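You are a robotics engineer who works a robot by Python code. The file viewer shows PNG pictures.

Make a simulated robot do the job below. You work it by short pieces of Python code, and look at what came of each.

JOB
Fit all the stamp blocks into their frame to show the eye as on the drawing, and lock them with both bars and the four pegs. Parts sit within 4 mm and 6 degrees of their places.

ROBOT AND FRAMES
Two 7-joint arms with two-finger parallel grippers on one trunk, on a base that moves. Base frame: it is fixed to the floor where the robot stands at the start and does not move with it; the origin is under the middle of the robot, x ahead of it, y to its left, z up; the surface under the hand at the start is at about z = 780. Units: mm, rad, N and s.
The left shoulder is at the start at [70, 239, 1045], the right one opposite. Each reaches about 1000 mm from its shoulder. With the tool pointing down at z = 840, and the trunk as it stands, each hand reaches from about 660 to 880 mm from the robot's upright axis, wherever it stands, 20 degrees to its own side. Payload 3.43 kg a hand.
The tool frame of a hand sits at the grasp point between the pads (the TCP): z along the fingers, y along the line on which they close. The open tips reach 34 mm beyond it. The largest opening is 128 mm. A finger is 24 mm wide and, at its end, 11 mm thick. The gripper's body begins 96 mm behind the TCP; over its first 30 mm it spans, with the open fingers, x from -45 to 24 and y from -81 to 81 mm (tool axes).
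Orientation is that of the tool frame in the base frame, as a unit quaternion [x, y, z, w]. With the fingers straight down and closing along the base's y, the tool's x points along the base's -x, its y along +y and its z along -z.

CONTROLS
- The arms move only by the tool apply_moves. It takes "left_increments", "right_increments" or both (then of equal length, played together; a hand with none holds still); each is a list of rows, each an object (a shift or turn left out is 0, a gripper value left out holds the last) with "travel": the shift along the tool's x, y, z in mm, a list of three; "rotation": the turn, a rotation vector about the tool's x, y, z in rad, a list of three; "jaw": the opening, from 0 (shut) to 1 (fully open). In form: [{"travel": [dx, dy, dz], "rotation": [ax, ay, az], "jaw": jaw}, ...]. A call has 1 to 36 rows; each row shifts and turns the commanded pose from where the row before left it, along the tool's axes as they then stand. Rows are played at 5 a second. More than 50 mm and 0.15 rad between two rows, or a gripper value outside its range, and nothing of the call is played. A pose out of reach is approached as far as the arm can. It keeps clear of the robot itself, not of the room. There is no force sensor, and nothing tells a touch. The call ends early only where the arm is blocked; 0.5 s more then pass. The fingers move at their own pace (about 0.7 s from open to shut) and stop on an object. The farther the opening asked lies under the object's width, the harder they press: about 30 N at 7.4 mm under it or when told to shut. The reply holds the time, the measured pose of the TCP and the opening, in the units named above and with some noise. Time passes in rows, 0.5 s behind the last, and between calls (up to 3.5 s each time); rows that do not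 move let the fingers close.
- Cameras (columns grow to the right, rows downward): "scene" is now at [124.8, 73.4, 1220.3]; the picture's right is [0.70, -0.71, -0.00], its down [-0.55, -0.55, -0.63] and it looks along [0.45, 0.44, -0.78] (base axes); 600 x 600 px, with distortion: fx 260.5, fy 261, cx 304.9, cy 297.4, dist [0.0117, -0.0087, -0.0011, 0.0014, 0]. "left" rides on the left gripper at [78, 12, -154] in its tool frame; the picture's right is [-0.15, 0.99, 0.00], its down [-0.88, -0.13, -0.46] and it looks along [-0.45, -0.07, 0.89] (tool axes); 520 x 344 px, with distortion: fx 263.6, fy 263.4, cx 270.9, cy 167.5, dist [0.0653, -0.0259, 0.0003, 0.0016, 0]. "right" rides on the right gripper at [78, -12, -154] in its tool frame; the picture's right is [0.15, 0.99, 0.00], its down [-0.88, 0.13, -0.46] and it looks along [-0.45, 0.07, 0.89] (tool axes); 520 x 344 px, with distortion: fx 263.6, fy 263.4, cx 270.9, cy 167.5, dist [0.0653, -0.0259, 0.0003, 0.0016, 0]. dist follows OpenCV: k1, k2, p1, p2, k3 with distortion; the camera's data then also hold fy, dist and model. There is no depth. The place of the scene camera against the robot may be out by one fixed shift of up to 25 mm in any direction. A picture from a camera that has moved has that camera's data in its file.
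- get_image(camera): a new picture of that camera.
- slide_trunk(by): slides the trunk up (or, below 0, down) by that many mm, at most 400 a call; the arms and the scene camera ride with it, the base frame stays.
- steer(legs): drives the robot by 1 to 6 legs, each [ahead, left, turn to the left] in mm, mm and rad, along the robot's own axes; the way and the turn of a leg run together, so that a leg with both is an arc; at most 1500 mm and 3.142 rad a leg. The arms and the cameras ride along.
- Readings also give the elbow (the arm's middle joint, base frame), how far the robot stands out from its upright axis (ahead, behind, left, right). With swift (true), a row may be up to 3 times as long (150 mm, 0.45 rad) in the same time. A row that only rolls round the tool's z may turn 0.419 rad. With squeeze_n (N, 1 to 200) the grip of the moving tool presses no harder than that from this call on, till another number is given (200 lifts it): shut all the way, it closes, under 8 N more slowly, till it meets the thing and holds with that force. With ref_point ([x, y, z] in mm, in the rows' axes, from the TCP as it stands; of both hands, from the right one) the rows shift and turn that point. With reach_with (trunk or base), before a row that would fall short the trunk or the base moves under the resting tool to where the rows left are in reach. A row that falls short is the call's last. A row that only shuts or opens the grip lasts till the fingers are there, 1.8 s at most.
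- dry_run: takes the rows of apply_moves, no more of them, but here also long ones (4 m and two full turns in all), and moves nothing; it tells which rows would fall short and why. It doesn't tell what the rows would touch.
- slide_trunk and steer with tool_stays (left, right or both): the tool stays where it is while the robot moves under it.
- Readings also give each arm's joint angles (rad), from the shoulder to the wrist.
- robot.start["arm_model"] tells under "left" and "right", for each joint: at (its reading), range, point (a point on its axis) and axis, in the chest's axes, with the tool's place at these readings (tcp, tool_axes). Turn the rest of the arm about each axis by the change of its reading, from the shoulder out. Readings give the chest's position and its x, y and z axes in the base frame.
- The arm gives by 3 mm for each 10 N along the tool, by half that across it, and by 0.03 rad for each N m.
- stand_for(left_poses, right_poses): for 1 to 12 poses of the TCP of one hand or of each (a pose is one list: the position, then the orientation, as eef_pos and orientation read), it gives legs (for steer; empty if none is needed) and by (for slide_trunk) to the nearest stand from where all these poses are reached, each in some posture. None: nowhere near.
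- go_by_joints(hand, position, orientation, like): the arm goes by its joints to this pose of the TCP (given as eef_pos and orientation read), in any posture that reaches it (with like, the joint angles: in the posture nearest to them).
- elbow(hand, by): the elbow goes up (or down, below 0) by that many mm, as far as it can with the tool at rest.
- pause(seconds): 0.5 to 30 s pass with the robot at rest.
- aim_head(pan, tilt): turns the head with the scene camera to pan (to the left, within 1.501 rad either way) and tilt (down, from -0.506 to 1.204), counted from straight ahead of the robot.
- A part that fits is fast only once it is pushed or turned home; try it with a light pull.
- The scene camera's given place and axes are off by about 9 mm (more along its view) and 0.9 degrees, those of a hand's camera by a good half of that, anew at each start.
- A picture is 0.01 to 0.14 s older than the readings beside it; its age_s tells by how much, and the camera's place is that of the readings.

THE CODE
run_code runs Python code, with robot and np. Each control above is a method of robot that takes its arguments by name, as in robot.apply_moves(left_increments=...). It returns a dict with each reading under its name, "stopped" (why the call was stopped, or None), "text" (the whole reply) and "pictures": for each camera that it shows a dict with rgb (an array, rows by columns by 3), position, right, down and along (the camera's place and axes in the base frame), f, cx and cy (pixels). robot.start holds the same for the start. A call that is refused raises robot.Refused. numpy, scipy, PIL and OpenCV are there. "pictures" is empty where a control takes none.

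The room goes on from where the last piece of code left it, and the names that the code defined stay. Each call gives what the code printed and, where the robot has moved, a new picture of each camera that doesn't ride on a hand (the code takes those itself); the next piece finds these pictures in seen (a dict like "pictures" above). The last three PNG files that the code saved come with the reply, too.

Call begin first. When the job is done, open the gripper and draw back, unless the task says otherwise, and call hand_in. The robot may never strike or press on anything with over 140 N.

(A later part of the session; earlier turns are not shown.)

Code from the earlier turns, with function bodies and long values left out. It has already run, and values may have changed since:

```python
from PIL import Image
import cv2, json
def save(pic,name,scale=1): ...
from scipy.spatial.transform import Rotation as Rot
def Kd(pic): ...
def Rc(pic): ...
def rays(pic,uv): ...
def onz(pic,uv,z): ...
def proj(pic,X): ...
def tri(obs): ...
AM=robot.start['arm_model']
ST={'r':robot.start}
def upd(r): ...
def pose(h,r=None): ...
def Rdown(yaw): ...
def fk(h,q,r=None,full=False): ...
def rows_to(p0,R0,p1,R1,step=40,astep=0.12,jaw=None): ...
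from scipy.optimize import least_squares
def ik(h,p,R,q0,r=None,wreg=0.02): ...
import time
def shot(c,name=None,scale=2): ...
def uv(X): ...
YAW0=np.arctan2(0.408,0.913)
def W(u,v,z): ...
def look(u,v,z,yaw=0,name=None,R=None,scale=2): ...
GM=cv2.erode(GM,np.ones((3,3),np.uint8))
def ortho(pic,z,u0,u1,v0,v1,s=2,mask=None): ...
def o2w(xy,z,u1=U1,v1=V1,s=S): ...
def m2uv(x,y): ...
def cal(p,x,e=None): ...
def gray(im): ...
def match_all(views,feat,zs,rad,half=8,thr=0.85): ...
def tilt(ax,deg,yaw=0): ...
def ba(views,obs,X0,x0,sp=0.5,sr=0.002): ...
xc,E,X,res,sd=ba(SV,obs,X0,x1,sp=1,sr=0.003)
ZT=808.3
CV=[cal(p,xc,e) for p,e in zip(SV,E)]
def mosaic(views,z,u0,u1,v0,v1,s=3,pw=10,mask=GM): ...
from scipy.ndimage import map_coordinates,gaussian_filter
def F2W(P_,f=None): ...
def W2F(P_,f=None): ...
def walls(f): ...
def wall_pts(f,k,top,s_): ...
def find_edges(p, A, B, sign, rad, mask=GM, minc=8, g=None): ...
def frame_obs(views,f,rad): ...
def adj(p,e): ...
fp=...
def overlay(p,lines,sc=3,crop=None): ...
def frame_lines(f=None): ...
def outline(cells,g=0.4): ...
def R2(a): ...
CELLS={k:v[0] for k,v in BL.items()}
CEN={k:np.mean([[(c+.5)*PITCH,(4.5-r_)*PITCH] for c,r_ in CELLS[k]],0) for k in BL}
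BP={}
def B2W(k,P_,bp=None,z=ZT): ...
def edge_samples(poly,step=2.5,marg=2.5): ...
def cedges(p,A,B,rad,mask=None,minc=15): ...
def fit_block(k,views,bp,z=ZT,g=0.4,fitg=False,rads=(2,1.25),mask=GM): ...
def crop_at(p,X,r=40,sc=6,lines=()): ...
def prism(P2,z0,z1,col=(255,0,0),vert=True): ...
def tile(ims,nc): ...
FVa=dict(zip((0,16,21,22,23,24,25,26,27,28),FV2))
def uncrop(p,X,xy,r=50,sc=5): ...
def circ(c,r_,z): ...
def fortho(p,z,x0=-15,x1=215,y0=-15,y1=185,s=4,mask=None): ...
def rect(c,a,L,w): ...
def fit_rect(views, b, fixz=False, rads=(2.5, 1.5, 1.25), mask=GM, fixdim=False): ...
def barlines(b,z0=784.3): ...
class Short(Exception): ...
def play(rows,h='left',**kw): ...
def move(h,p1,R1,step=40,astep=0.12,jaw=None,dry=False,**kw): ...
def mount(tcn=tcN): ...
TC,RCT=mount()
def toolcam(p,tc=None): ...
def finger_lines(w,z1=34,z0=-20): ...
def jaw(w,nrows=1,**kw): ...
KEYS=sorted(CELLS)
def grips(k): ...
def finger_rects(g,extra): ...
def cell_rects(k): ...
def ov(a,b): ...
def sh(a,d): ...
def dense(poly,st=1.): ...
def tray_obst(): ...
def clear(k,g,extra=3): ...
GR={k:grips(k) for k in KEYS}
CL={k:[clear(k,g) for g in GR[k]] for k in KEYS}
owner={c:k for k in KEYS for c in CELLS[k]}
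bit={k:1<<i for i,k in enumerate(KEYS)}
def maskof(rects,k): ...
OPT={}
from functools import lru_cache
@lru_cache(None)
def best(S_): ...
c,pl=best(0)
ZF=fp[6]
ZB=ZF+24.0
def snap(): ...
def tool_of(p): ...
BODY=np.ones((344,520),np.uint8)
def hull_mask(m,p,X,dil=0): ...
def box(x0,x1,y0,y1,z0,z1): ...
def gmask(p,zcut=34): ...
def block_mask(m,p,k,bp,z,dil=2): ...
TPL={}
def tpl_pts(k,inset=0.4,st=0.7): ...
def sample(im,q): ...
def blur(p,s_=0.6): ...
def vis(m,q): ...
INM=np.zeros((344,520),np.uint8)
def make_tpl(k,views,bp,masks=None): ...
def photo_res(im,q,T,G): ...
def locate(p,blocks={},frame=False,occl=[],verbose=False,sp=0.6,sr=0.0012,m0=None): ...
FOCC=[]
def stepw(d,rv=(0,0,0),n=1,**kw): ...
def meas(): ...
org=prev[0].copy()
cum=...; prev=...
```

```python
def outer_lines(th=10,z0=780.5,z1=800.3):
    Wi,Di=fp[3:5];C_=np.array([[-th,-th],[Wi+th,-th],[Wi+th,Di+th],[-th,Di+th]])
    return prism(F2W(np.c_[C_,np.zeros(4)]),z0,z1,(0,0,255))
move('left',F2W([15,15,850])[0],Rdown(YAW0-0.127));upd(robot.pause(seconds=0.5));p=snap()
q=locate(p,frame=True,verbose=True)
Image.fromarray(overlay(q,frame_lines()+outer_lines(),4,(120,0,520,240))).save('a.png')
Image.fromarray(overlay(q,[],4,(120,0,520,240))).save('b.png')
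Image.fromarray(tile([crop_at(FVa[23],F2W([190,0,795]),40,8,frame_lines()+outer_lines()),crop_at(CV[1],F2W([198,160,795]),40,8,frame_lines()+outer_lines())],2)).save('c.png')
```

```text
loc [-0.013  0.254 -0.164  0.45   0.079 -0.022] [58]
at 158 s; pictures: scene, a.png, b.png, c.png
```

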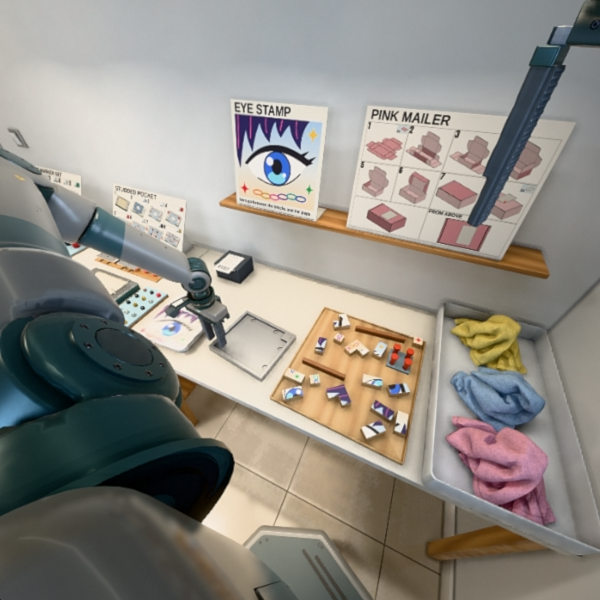

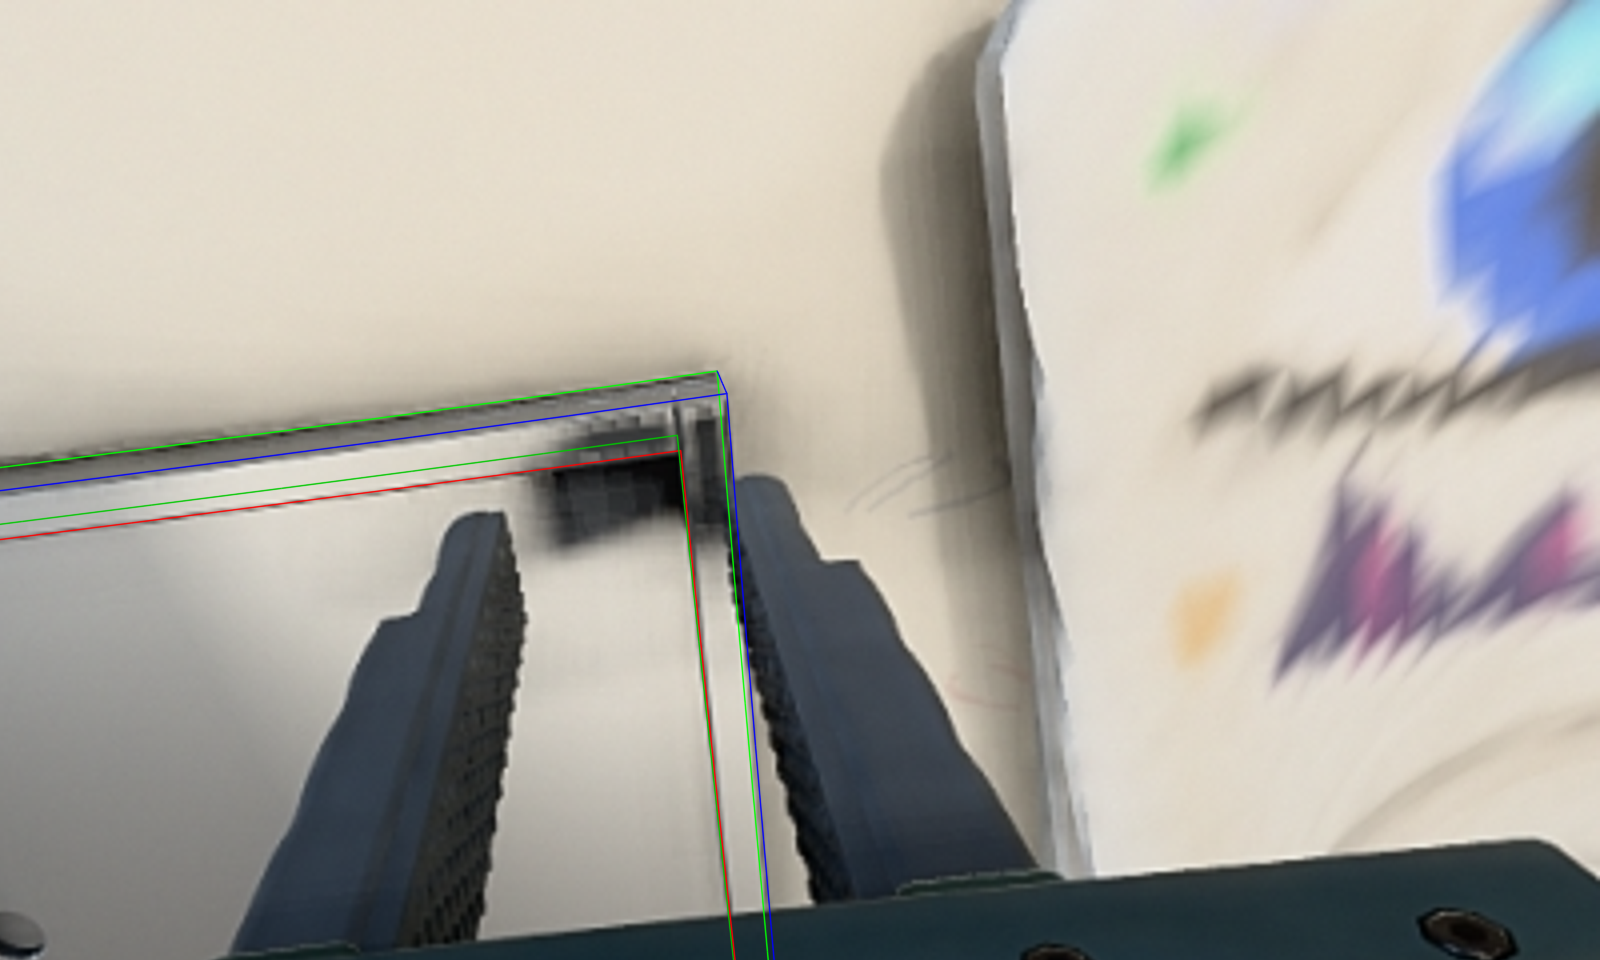

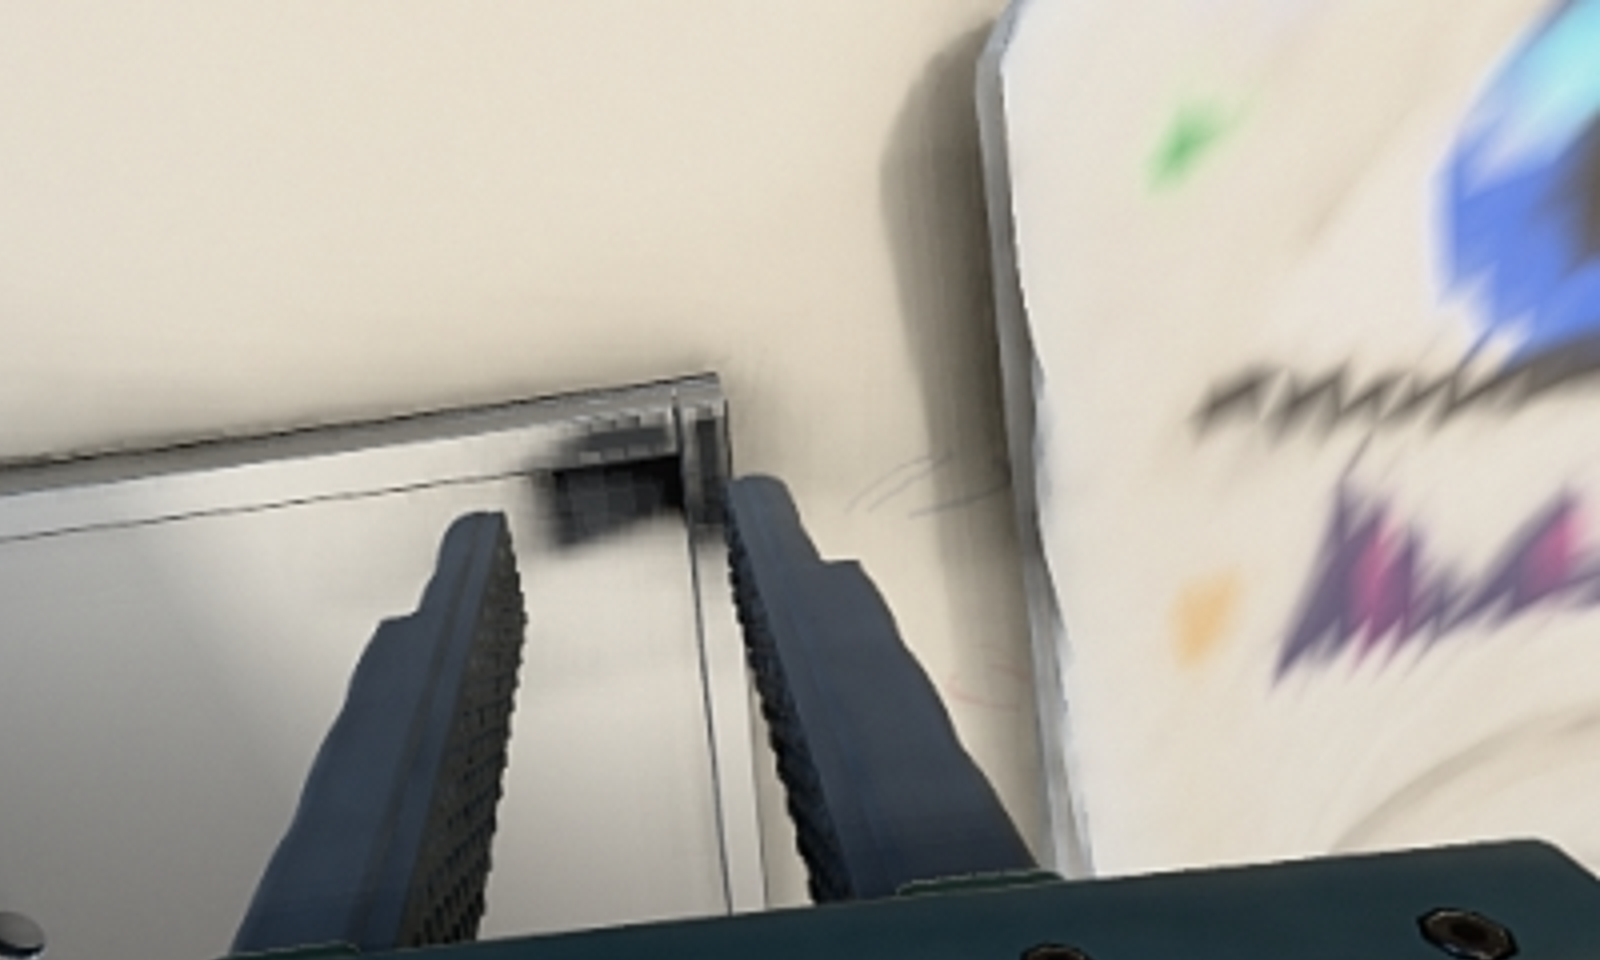

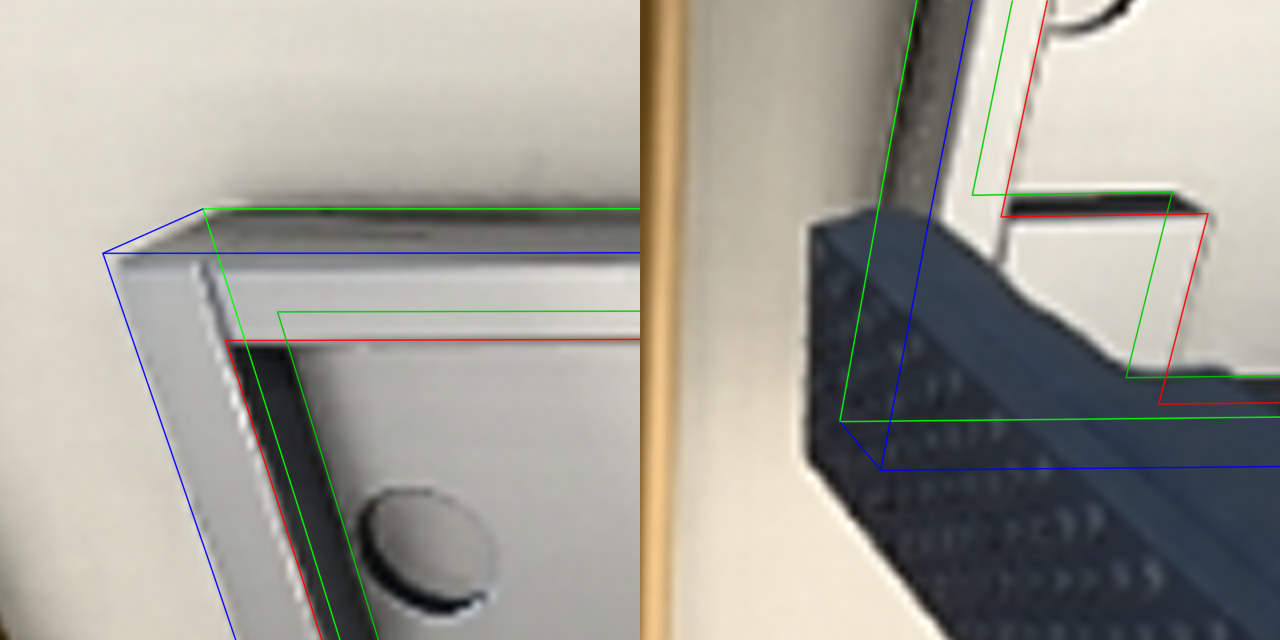

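```python
TRAY={k:(BP[k].copy(),ZT) for k in KEYS};PLACED={};HELD={}
def wrap(a): return (a+np.pi)%(2*np.pi)-np.pi
def psi_of(R): 
    a=np.arctan2(R[1,1],R[0,1])-np.pi/2-YAW0
    return a
def cur_psi():
    a=psi_of(pose('left')[1]);g=ST['r']['left_joint angles'][6]-1.2
    return g+wrap(a-g)
def travel(p1,psi,jaw_w=None,step=35,astep=0.13):
    p0,R0=pose('left');a0=cur_psi();p1=np.array(p1,float)
    N=int(np.ceil(max(np.linalg.norm(p1-p0)/step,abs(psi-a0)/astep,1)));rows=[];pp,RR=p0,R0
    for i in range(1,N+1):
        pn=p0+(p1-p0)*i/N;Rn=Rdown(YAW0+a0+(psi-a0)*i/N)
        rows+=rows_to(pp,RR,pn,Rn,49,0.149,None if jaw_w is None else jaw_w/128);pp,RR=pn,Rn
    r=play(rows)
    if np.linalg.norm(pose('left')[0]-p1)>10: raise Short(r['text'])
    q=np.array(r['left_joint angles']);rg=np.array(AM['left']['range']);mg=np.minimum(q-rg[:,0],rg[:,1]-q)
    if mg.min()<0.12: print('near limit',q)
    return r
def settle(s_=0.5): return upd(robot.pause(seconds=s_))
def Tm(p,R): T=np.eye(4);T[:3,:3]=R;T[:3,3]=p;return T
def Tb(bp,z): return Tm([bp[0],bp[1],z],Rot.from_euler('z',bp[2]).as_matrix())
def bp_of(T): return np.array([T[0,3],T[1,3],np.arctan2(T[1,0],T[0,0])]),T[2,3]
def goto(cur,tgt,step=40,slow_last=None):
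    """one relative move from the measured tool pose cur to tgt (4x4 each)"""
    R1=tgt[:3,:3]
    if np.linalg.norm(Rot.from_matrix(cur[:3,:3].T@R1).as_rotvec())<0.003: R1=cur[:3,:3]
    return play(rows_to(cur[:3,3],cur[:3,:3],tgt[:3,3],R1,step,0.1))
def err(cur,tgt): return tgt[:3,3]-cur[:3,3],Rot.from_matrix(tgt[:3,:3]@cur[:3,:3].T).as_rotvec()
def loc_tray(excl=(),**kw):
    settle();p=snap()
    q=locate(p,{k:v for k,v in TRAY.items() if k not in excl},**kw);return q,Tm(*tool_of(q))
def fit_photo(k,p,bp,z,m=None,verbose=False):
    G,T=TPL[k];m=(gmask(p) if m is None else m)*INM;bp=np.array(bp[:3],float)
    for sb in (1.5,0.6):
        ok=vis(cv2.erode(m,np.ones((3,3),np.uint8)),proj(p,B2W(k,G,bp,z)));im=blur(p,sb);b0=bp.copy()
        if ok.sum()<150: return bp,99,0
        def f(y):
            b=b0+(y-10)*[1,1,.03]
            return photo_res(im,proj(p,B2W(k,G[ok],b,z)),T[ok],(G[ok]-CEN[k])/28)
        s_=least_squares(f,np.full(3,10.),diff_step=3e-3,loss='soft_l1',f_scale=12,max_nfev=25);bp=b0+(s_.x-10)*[1,1,.03]
    return bp,np.sqrt(np.mean(s_.fun**2)),ok.mean()
def tool_lines(T,w):
    return [((np.c_[L,np.ones(len(L))]@T.T)[:,:3],c) for L,c in finger_lines(w)]
def blk_lines(k,bp,z,col=(255,0,0)):
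    o=B2W(k,outline(CELLS[k],.25),bp,z);return [(np.vstack([o,o[:1]]),col)]
def show(q,name='a.png',blocks={},extra=[],sc=4,crop=(130,20,420,240)):
    L=list(extra)
    for k,(bp,z) in blocks.items(): L+=blk_lines(k,bp,z)
    Image.fromarray(overlay(q,L,sc,crop)).save(name)
DEPTH=9.5
def approach(k,ax,c,w,psi_place,extra=4.):
    bp=TRAY[k][0];psi=psi_place+wrap(bp[2]-fp[2])
    if psi>1.7: psi-=2*np.pi
    if psi<-4.2: psi+=2*np.pi
    g=B2W(k,np.array(c,float),bp)[0];R=Rdown(YAW0+psi)
    p0=pose('left')[0]
    if p0[2]<890: move('left',[p0[0],p0[1],900],pose('left')[1])
    travel([g[0],g[1],900],psi,w+2*extra)
    move('left',[g[0],g[1],ZT+34+14],R)
    q,cur=loc_tray(verbose=True)
    b2,rms,fr=fit_photo(k,q,bp,ZT);b3=fit_block(k,[q],b2,g=0.6,mask=gmask(q))[0][:3]
    print(k,'psi',round(psi,2),'moved',b2-bp,'edge',b3-bp,'rms',round(rms,1),round(fr,2))
    if np.linalg.norm(b2[:2]-bp[:2])>2.5: show(q,blocks=TRAY);raise Exception('block not where expected')
    tgt=Tm([g[0],g[1],ZT+34-DEPTH],R)
    hov=tgt.copy();hov[2,3]+=DEPTH+4
    goto(cur,hov);q,cur=loc_tray()
    goto(cur,tgt,step=7)
    for i in range(3):
        q,cur=loc_tray();e,er=err(cur,tgt);print('  err',e,er*1e3)
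        if np.linalg.norm(e[:2])<1.0 and abs(e[2])<0.7 and np.linalg.norm(er)<0.006: break
        if i<2: goto(cur,tgt)
    HELD.update(k=k,w=w,psi=psi_place,q=q,cur=cur,ax=ax,c=np.array(c,float))
    return q
q=approach('F','Y',(14,56),55.5,1.44)
show(q,blocks=TRAY,extra=tool_lines(HELD['cur'],q['jaw']));print(ST['r']['text'])
```

```text
loc [ 1.216 -0.776 -0.781 -0.677  0.75  -0.432] ['B', 'E', 'F', 'H', 0]
F psi -1.56 moved [-0.012  0.041  0.002] edge [-0.043  0.042 -0.004] rms 6.8 1.0
  err [ 0.06   1.352 -0.934] [2.361 1.333 0.589]
  err [-0.144 -0.245  0.02 ] [ 3.41  -0.166  0.855]
time: 168.3
left_eef_pos: [454.2, 57.4, 832.3]
left_orientation: [0.541, 0.841, 0.0, 0.001]
left_gripper_width: 62.9
left_joint angles: [0.922, 0.534, -1.4, 1.848, 0.986, -1.55, 0.131]
left_elbow: [323.2, 370.5, 1092.9]
right_eef_pos: [379.3, 25.1, 1406.9]
right_orientation: [0.0, 1.0, -0.001, -0.001]
right_gripper_width: 128.0
right_joint angles: [1.936, 0.01, -1.086, 1.616, -1.145, 2.007, -1.351]
right_elbow: [408.1, -274.0, 1493.9]
trunk travel left (down, up): [-805.0, 135.0]
robot x, y, heading: [-54.9, -59.6, -0.003]
stands out: [579.0, 299.0, 502.0, 310.0]
chest position: [-50.0, -59.5, 1323.7]
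chest axes: [[1.0, 0.0, -0.0041], [0.0, 1.0, -0.001], [0.0041, 0.001, 1.0]]
head pan, tilt: [0.852, 0.752]
at 168 s; pictures: scene, a.png
```

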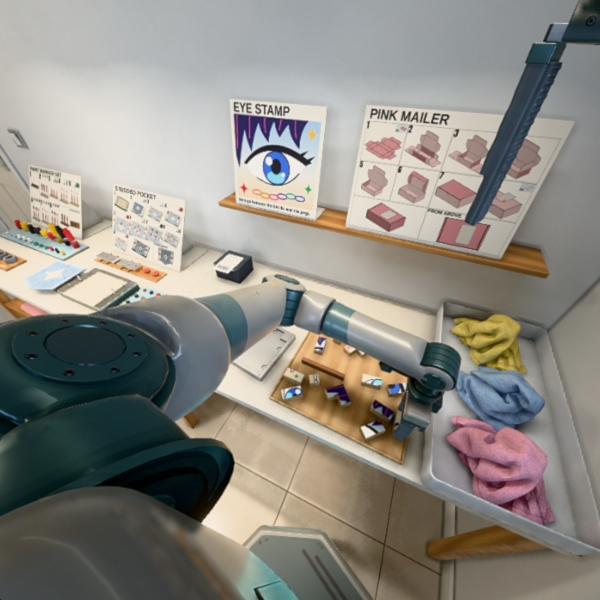

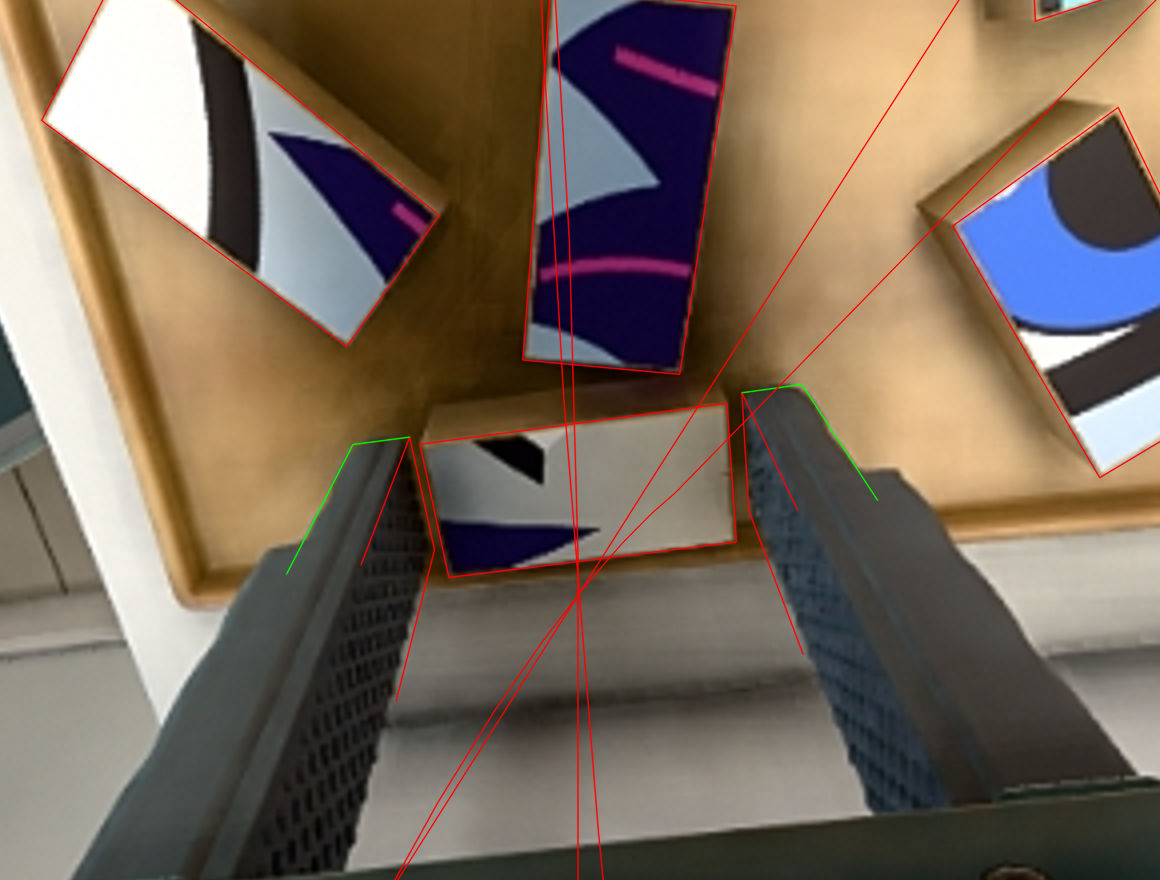

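```python
_ov=overlay
def overlay(p,lines,sc=3,crop=None):
    L2=[]
    for L,col in lines:
        c=(np.array(L,float)-p['position'])@Rc(p)
        if c[:,2].min()>20 and (np.hypot(c[:,0],c[:,1])/c[:,2]).max()<1.75: L2.append((L,col))
    return _ov(p,L2,sc,crop)
def held_fit(q,T=None):
    k=HELD['k'];T=Tm(*tool_of(q));bp,z=bp_of(T@HELD['H'])
    b2,rms,fr=fit_photo(k,q,bp,z);return b2-bp,rms,fr
def grab():
    k=HELD['k'];q0=HELD['q']
    r=jaw(0,squeeze_n=20);settle();p=snap()
    others={j:v for j,v in TRAY.items() if j!=k}
    q=locate(p,others,occl=[(k,TRAY[k][0],ZT)])
    if len(q['used'])<3:   # too few landmarks: keep the camera pose from before closing
        for key in('position','right','down','along'): q[key]=q0[key]
    T=Tm(*tool_of(q))
    b2,rms,fr=fit_photo(k,q,TRAY[k][0],ZT)
    HELD['H']=np.linalg.inv(T)@Tb(b2,ZT)
    gp=HELD['H']@np.r_[HELD['c']-CEN[k],0,1]
    print('width',ST['r']['left_gripper_width'],'shift',b2-TRAY[k][0],'rms',round(rms,1),round(fr,2),'grip pt in tool',gp[:3],'ang',np.degrees(np.arctan2(HELD['H'][1,0],HELD['H'][0,0])).round(2),'tool moved',T[:3,3]-HELD['cur'][:3,3])
    assert abs(ST['r']['left_gripper_width']-HELD['w'])<4
    del TRAY[k]
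    stepw([0,0,20],n=3);p0,R0=pose('left');move('left',[p0[0],p0[1],900],R0)
    settle();p=snap();d_,rms,fr=held_fit(p);print('after lift: slip',d_,round(rms,1),ST['r']['left_gripper_width'])
    return p
p=grab()
show(p,blocks={'F':bp_of(Tm(*tool_of(p))@HELD['H'])})
```

```text
width 54.6 shift [0.452 0.266 0.002] rms 11.0 0.85 grip pt in tool [ 0.099 -0.157 24.132] ang -0.24 tool moved [ 0.535  0.085 -0.348]
after lift: slip [ 0.031 -0.251 -0.017] 12.9 54.6
at 172 s; pictures: scene, a.png
```

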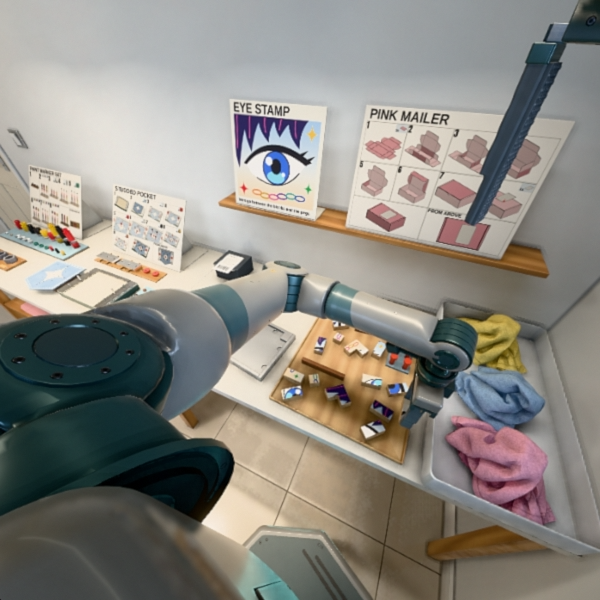

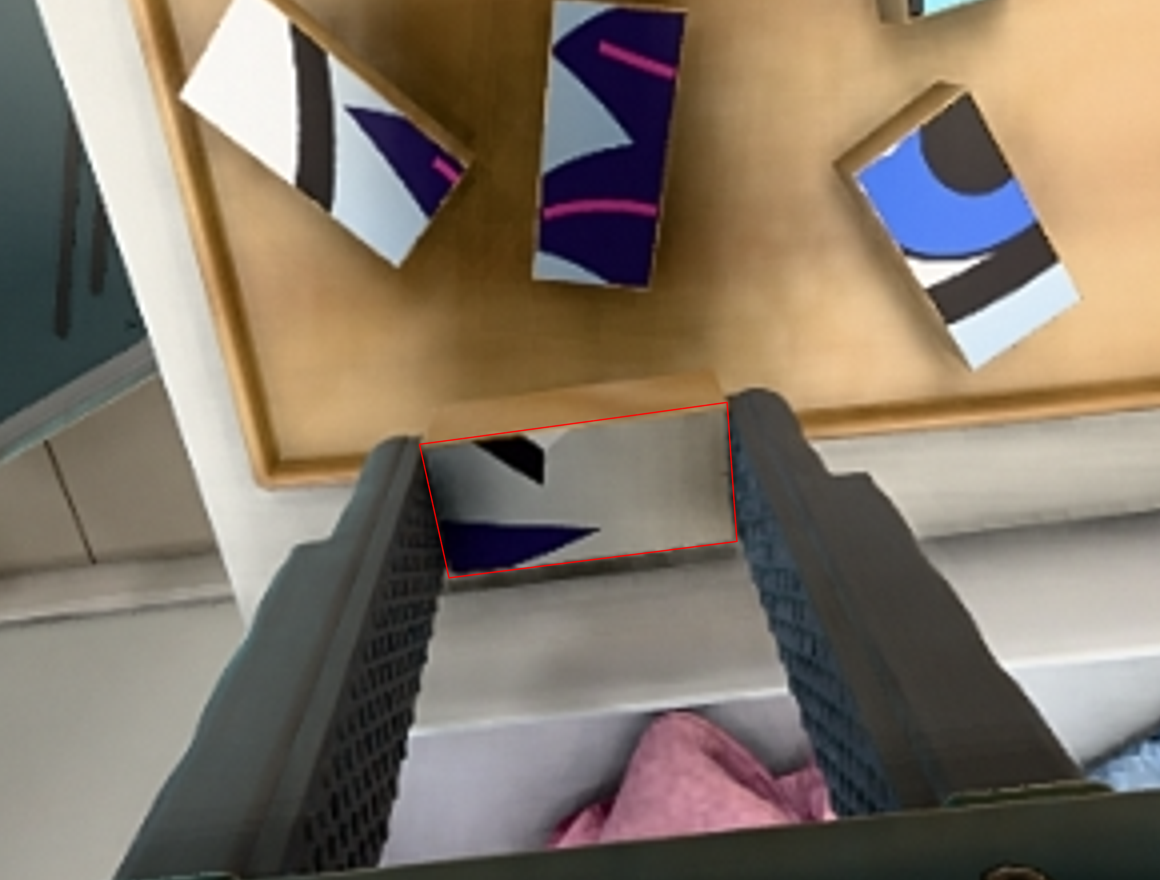

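```python
def photo_res(im,q,T,G):
    I=sample(im,q);x,y=G[:,0],G[:,1];Pn=np.c_[np.ones(len(x)),x,y,x*x,x*y,y*y,x**3,y**3,x**4,y**4];out=[]
    for c in range(3):
        A=np.c_[Pn*(T[:,c:c+1]/100),np.ones(len(T))]
        co=np.linalg.solve(A.T@A+1e-6*np.eye(A.shape[1]),A.T@I[:,c]);out.append(I[:,c]-A@co)
    return np.concatenate(out)
print(held_fit(p))
def nominal(k,off=(0,0),ang=0):
    return np.r_[F2W([CEN[k][0]+1+off[0],CEN[k][1]+1+off[1],0])[0,:2],fp[2]+ang]
def offs(k,bp):
    d_=W2F(np.r_[bp[:2],0])[0,:2]-CEN[k]-1;return np.r_[d_,np.degrees(wrap(bp[2]-fp[2]))]
def loc_frame(excl=(),verbose=False):
    settle();p=snap();occl=[]
    if 'H' in HELD: occl=[(HELD['k'],*bp_of(Tm(*tool_of(p))@HELD['H']))]
    occl+=[(k,*PLACED[k]) for k in excl if k in PLACED and 0]
    bl={k:v for k,v in {**TRAY,**PLACED}.items() if k not in excl}
    m0=gmask(p)
    q=locate(p,bl,frame=True,occl=occl,verbose=verbose,m0=m0);return q,Tm(*tool_of(q))
def tgt_tool(off,h): 
    T=Tb(nominal(HELD['k'],off),ZB+h)@np.linalg.inv(HELD['H']);return T
def servo(off,h,tol=0.5,ztol=0.5,n=3,cur=None,step=40,excl=(),verbose=True):
    tgt=tgt_tool(off,h)
    if cur is not None: goto(cur,tgt,step)
    for i in range(n):
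        q,cur=loc_frame(excl);bp,z=bp_of(cur@HELD['H']);o=offs(HELD['k'],bp);e=np.r_[np.array(off)-o[:2],ZB+h-z]
        tl=np.degrees(np.arccos(np.clip((cur@HELD['H'])[2,2],-1,1)))
        if verbose: print('  at',o,'h %.2f tilt %.2f'%(z-ZB,tl),q['used'],q['e'][:3])
        if np.abs(e[:2]).max()<tol and abs(e[2])<ztol and abs(o[2])<0.35 and tl<0.45: break
        if i<n-1: goto(cur,tgt)
    HELD.update(q=q,cur=cur);return q,cur
def carry(off,h=28):
    k=HELD['k'];tgt=tgt_tool(off,h);a=psi_of(tgt[:3,:3]);psi=HELD['psi']+wrap(a-HELD['psi'])
    travel([tgt[0,3],tgt[1,3],900],psi)
    move('left',tgt[:3,3]+[0,0,2],tgt[:3,:3])
    return servo(off,h,tol=0.6,ztol=1.0)
def showheld(name='a.png',**kw):
    q=HELD['q'];k=HELD['k'];bp,z=bp_of(HELD['cur']@HELD['H'])
    show(q,name,PLACED,frame_lines()+prism(B2W(k,outline(CELLS[k],.25),bp,z),z-24,z,(255,255,0)),**kw)
carry((2,2));showheld();print(held_fit(HELD['q']),ST['r']['left_joint angles'])
```

```text
(array([ 0.066, -0.012,  0.001]), np.float64(6.623984618988286), np.float64(0.8518778518778519))
  at [ 0.889  2.176 -0.242] h 30.31 tilt 0.36 [131] [-0.364 -0.208 -0.2  ]
  at [1.779 1.134 0.259] h 28.31 tilt 0.31 [131] [ 0.105  0.65  -0.36 ]
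  at [2.092 2.264 0.256] h 27.23 tilt 0.31 [129] [-0.162  0.65   0.385]
(array([-0.042, -0.021,  0.004]), np.float64(6.011942346869323), np.float64(0.8522288522288523)) [0.372, 1.672, -1.147, 1.792, 1.477, -0.785, 2.047]
at 181 s; pictures: scene, a.png
```

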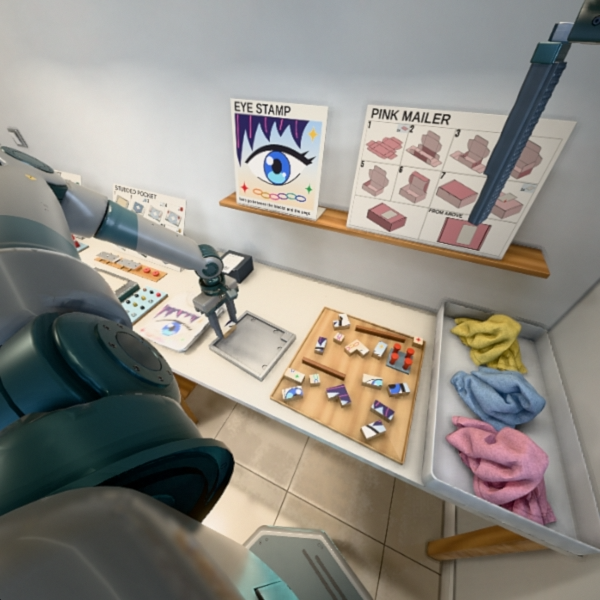

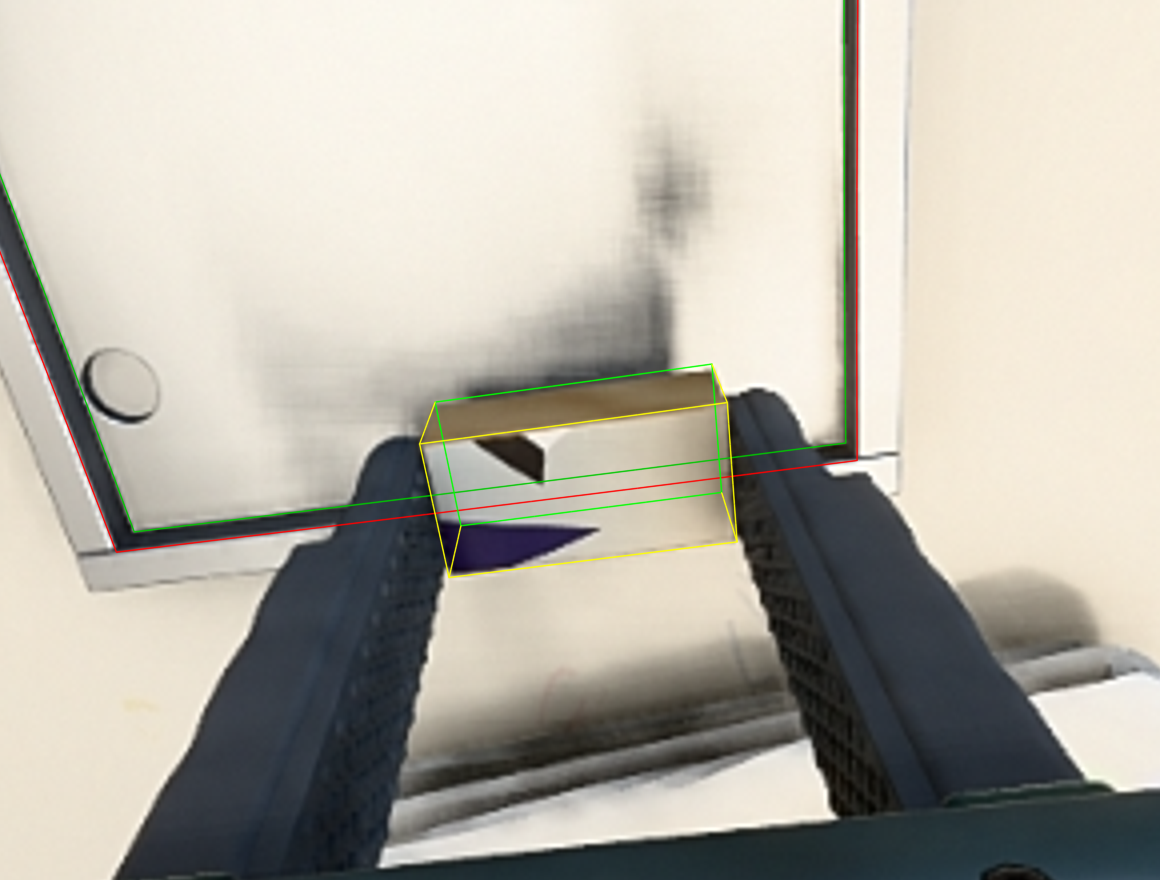

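```python
def lower(off0,off1,h0=1.5,excl=()):
    cur=HELD['cur']
    q,cur=servo(off0,h0,cur=cur,step=7,n=1,excl=excl)
    d_,rms,fr=held_fit(q);print('  slip',d_,round(rms,1))
    if np.abs(d_[:2]).max()>0.8 or abs(d_[2])>0.02: showheld();raise Exception('slipped')
    q,cur=servo(off1,0.9,cur=cur,step=2,tol=0.45,ztol=0.8,n=3,excl=excl)
    q,cur=servo(off1,-0.1,cur=cur,n=1,excl=excl)
def release(open_extra=4.5,up=60,refit=()):
    k=HELD['k'];bp,z=bp_of(HELD['cur']@HELD['H'])
    jaw(HELD['w']+open_extra);settle()
    stepw([0,0,15],n=3);PLACED[k]=(bp,ZB);w=HELD['w'];HELD.clear()
    stepw([0,0,up-15]);jaw(110)
    return survey([k]+list(refit))
def survey(ks,verbose=True):
    q,cur=loc_frame(excl=ks)
    for k in ks:
        b2,rms,fr=fit_photo(k,q,*PLACED[k])
        if verbose: print(' ',k,'off',offs(k,b2),'was',offs(k,PLACED[k][0]),'rms %.1f vis %.2f'%(rms,fr),q['used'])
        if fr>0.5 and rms<20: PLACED[k]=(b2,ZB)
    return q
lower((2,2),(0,2));showheld('b.png')
q=release();show(q,'a.png',PLACED,frame_lines()+prism(B2W('F',outline(CELLS['F'],.25),PLACED['F'][0]),ZF,ZB))
```

```text
at [ 0.871  0.653 -0.173] h 0.82 tilt 0.16 [127] [0.432 0.688 0.422]
  slip [-0.044  0.007 -0.   ] 6.1
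  at [ 0.813  2.538 -0.197] h 0.71 tilt 0.13 [125] [-0.193  0.486 -0.364]
  at [0.216 1.883 0.181] h 1.00 tilt 0.23 [125] [-0.256  0.469 -0.765]
  at [0.17  2.176 0.215] h 0.16 tilt 0.23 [124] [ 0.447 -0.071 -0.379]
  F off [-0.009  2.186  0.182] was [0.17  2.176 0.215] rms 6.4 vis 1.00 [154]
at 190 s; pictures: scene, b.png, a.png
```

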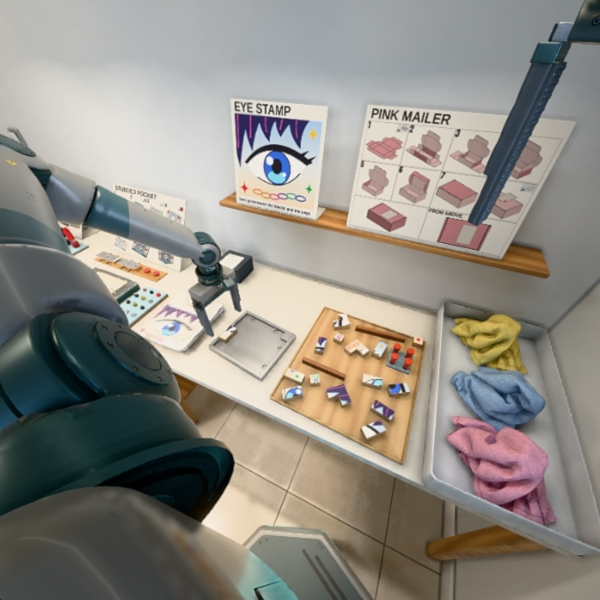

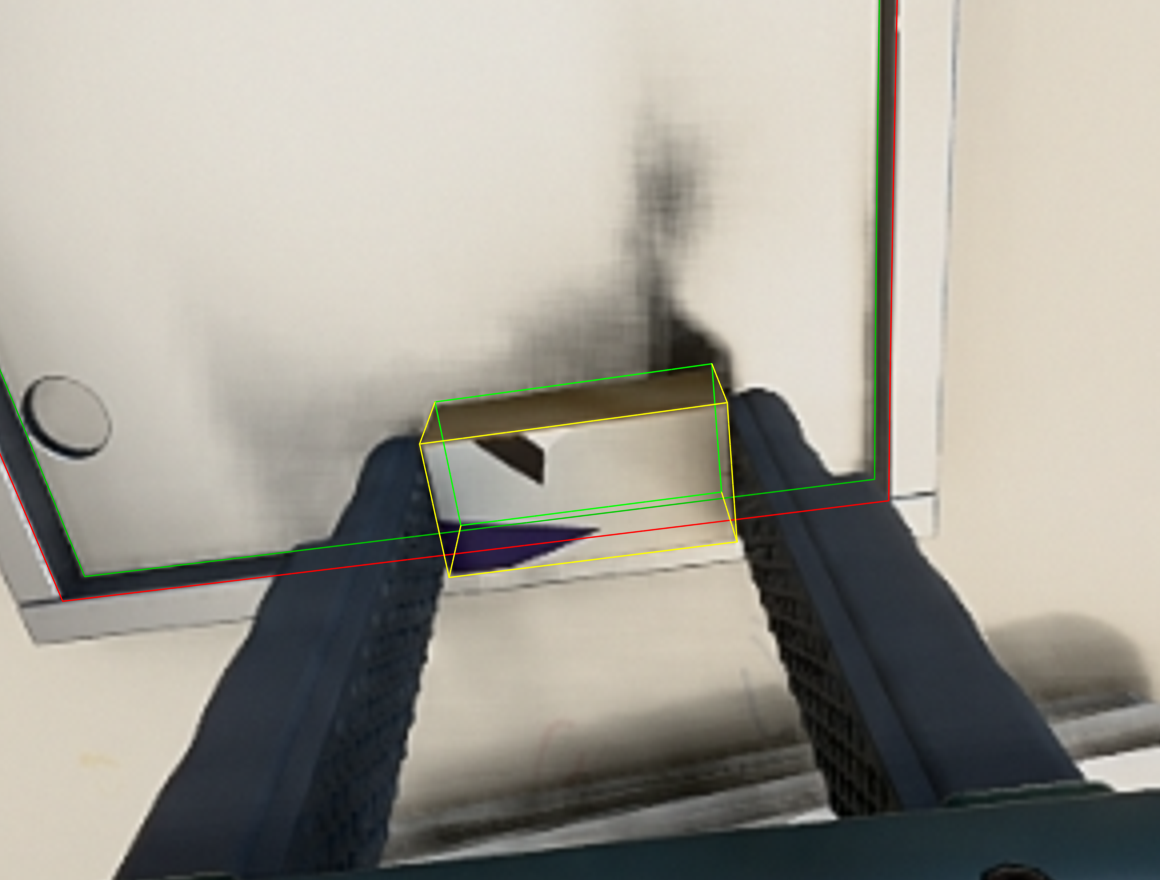

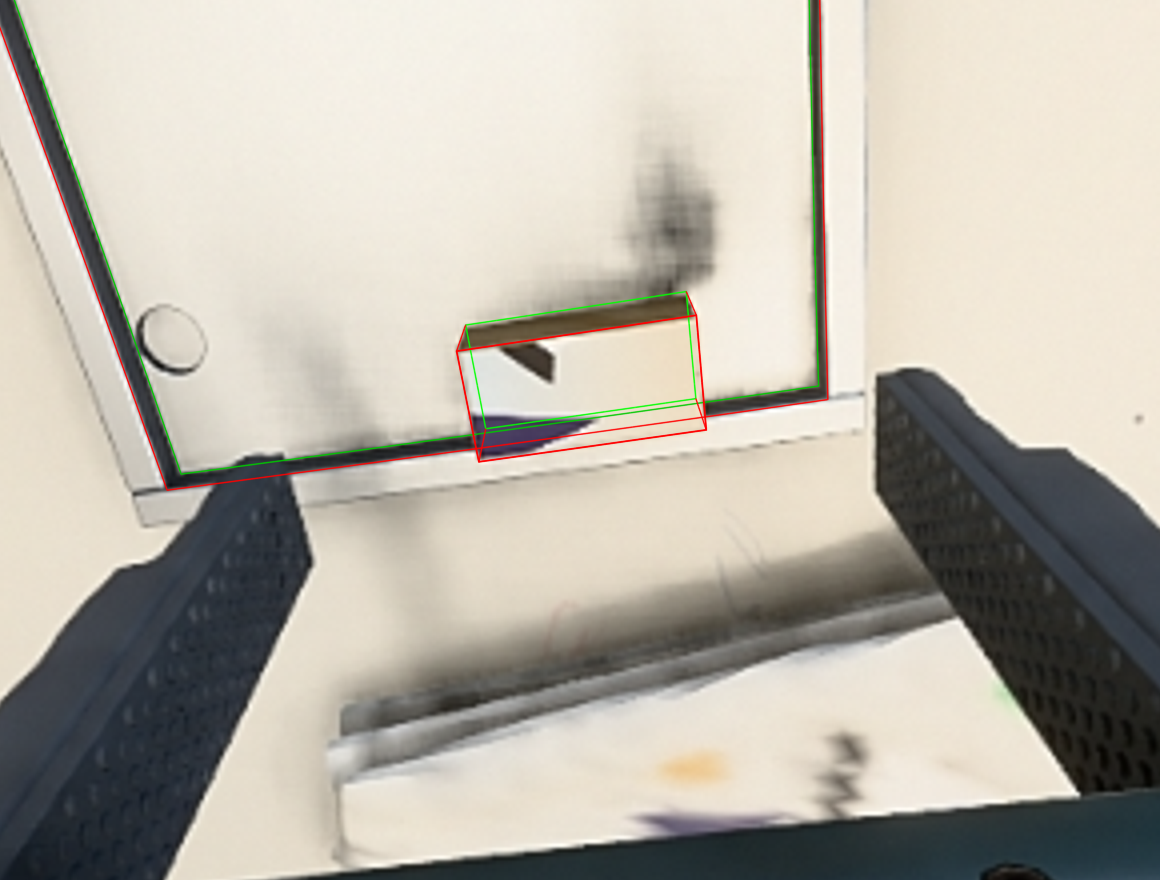

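```python
p0=pose('left')[0];move('left',[p0[0],p0[1],900],pose('left')[1])
travel(W(560,0,900),0.03,36)
travel(W(700,-135,890),0.03)
q,cur=loc_tray(excl=['L'],verbose=True)
b3,nn,e=fit_block('L',[q],BP['L'],g=0.6,mask=gmask(q));print(b3[:3]-BP['L'],nn,e)
show(q,blocks=TRAY)
s=shot('scene');Image.fromarray(s['rgb'][180:400,330:550]).resize((880,880),Image.LANCZOS).save('b.png')
c=shot('right','c.png')
print(ST['r']['left_joint angles'],ST['r']['left_elbow'])
```

```text
loc [ 0.858 -1.204 -0.566 -1.201 -0.454 -0.103] ['D', 0]
[0.08  0.14  0.001] 40 0.06533465458823659
[1.115, 0.375, -1.15, 0.997, 1.087, -1.527, 0.993] [388.7, 310.9, 1157.5]
at 197 s; pictures: scene, a.png, b.png, c.png
```

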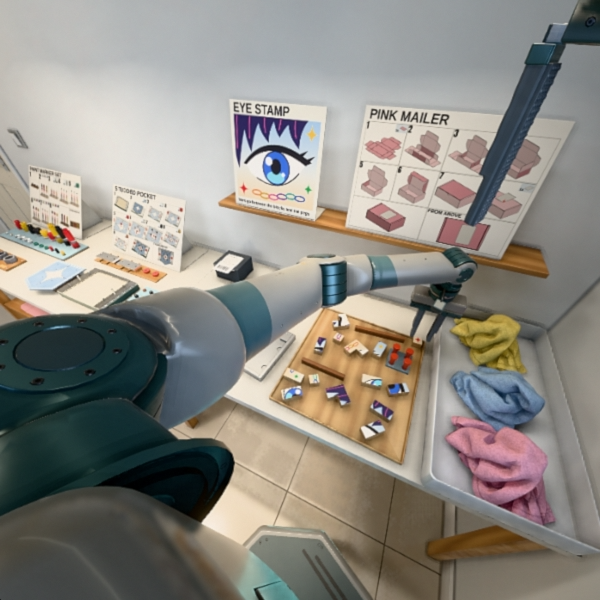

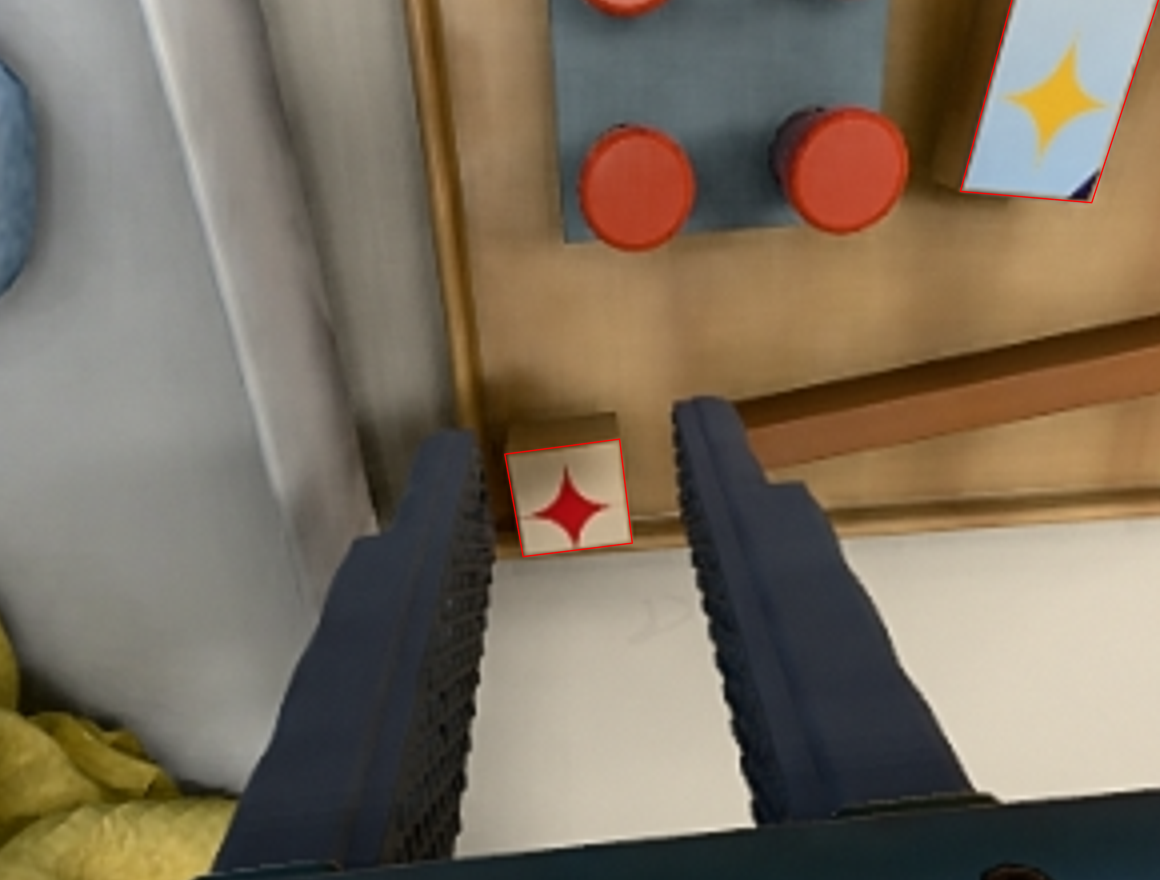

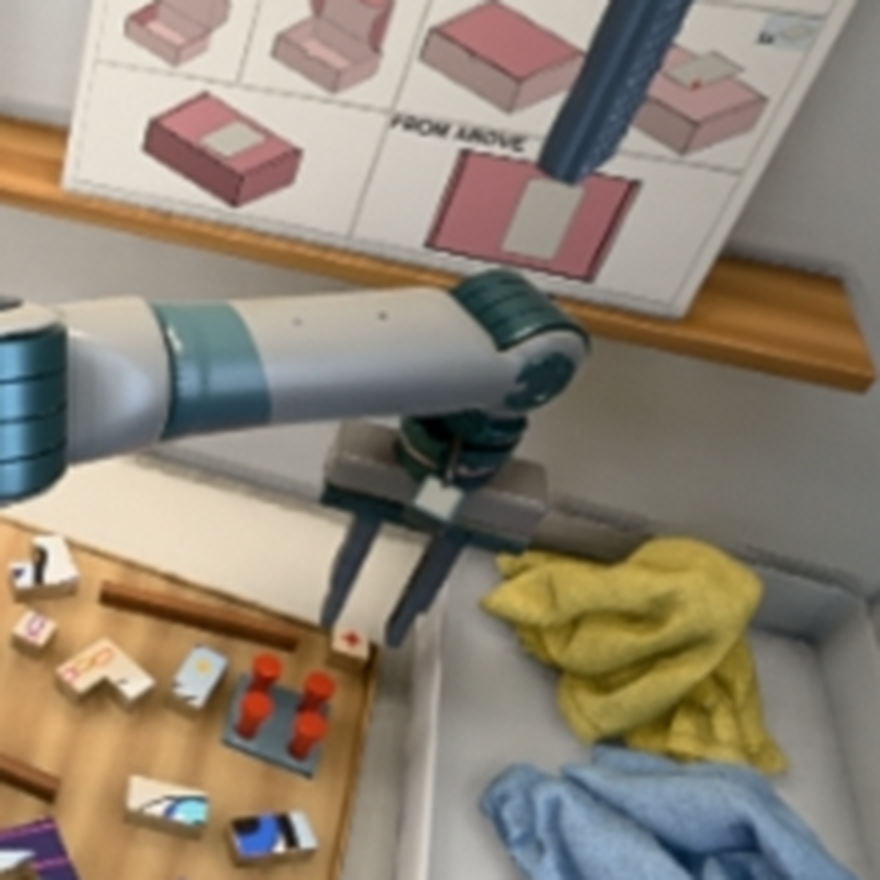

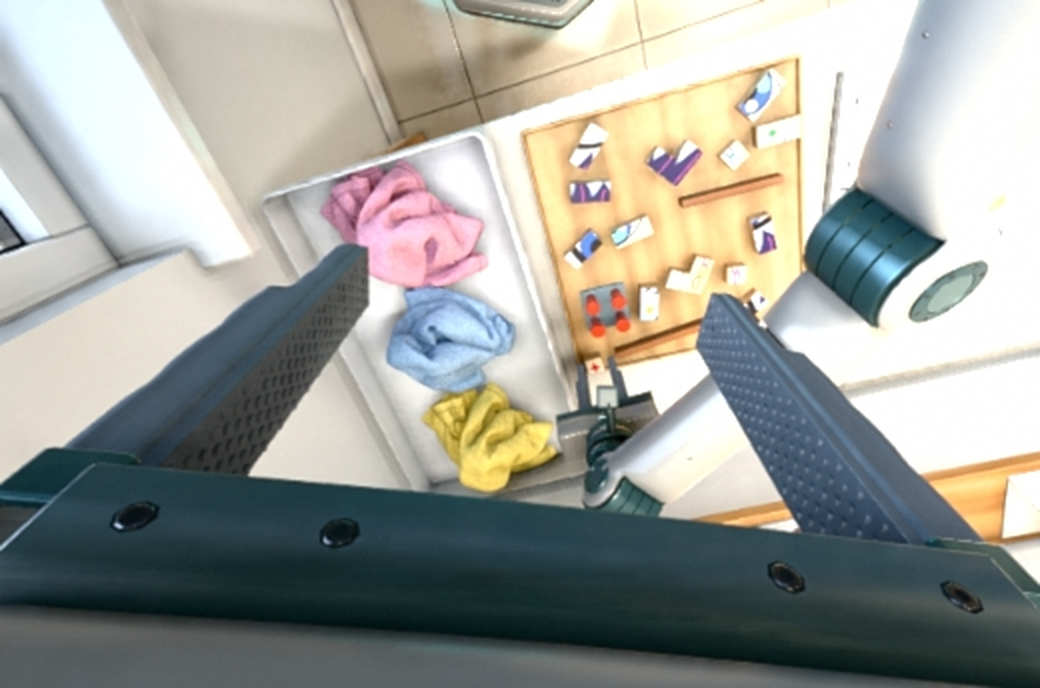

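```python
BP['L']=b3[:3];TRAY['L']=(BP['L'].copy(),ZT);print(make_tpl('L',[q],BP['L'],[gmask(q)]))
q=approach('L','X',(14,14),27.5,-0.13)
show(q,'b.png',blocks=TRAY,extra=tool_lines(HELD['cur'],q['jaw']))
p=grab()
travel(W(600,-60,900),0.03)
carry((2.5,0.6));showheld()
```

```text
[258]
loc [-0.25  -0.437  0.097 -0.192  0.702 -0.44 ] ['D', 'L', 0]
L psi 0.04 moved [0.048 0.11  0.003] edge [ 0.09  -0.025  0.002] rms 7.1 1.0
  err [0.446 1.139 0.502] [-3.151  3.097  6.114]
  err [ 0.401 -0.272 -0.153] [ 4.761 -3.753 -3.423]
  err [-0.99  -0.113  0.258] [-3.03  -0.665  5.495]
width 26.6 shift [ 0.188 -0.365  0.008] rms 6.9 0.75 grip pt in tool [ 0.948 -0.154 24.241] ang -90.77 tool moved [0. 0. 0.]
after lift: slip [-0.341 -0.143 -0.003] 7.5 26.6
  at [ 0.857 -2.379  0.042] h 28.93 tilt 0.24 ['K', 'F', 64] [0.093 0.117 0.402]
  at [3.229 1.171 0.061] h 28.31 tilt 0.28 ['K', 'F', 66] [ 0.379 -0.571 -0.269]
  at [3.009 1.289 0.04 ] h 27.92 tilt 0.44 ['K', 'F', 64] [ 0.002 -0.232 -0.303]
at 220 s; pictures: scene, b.png, a.png
```

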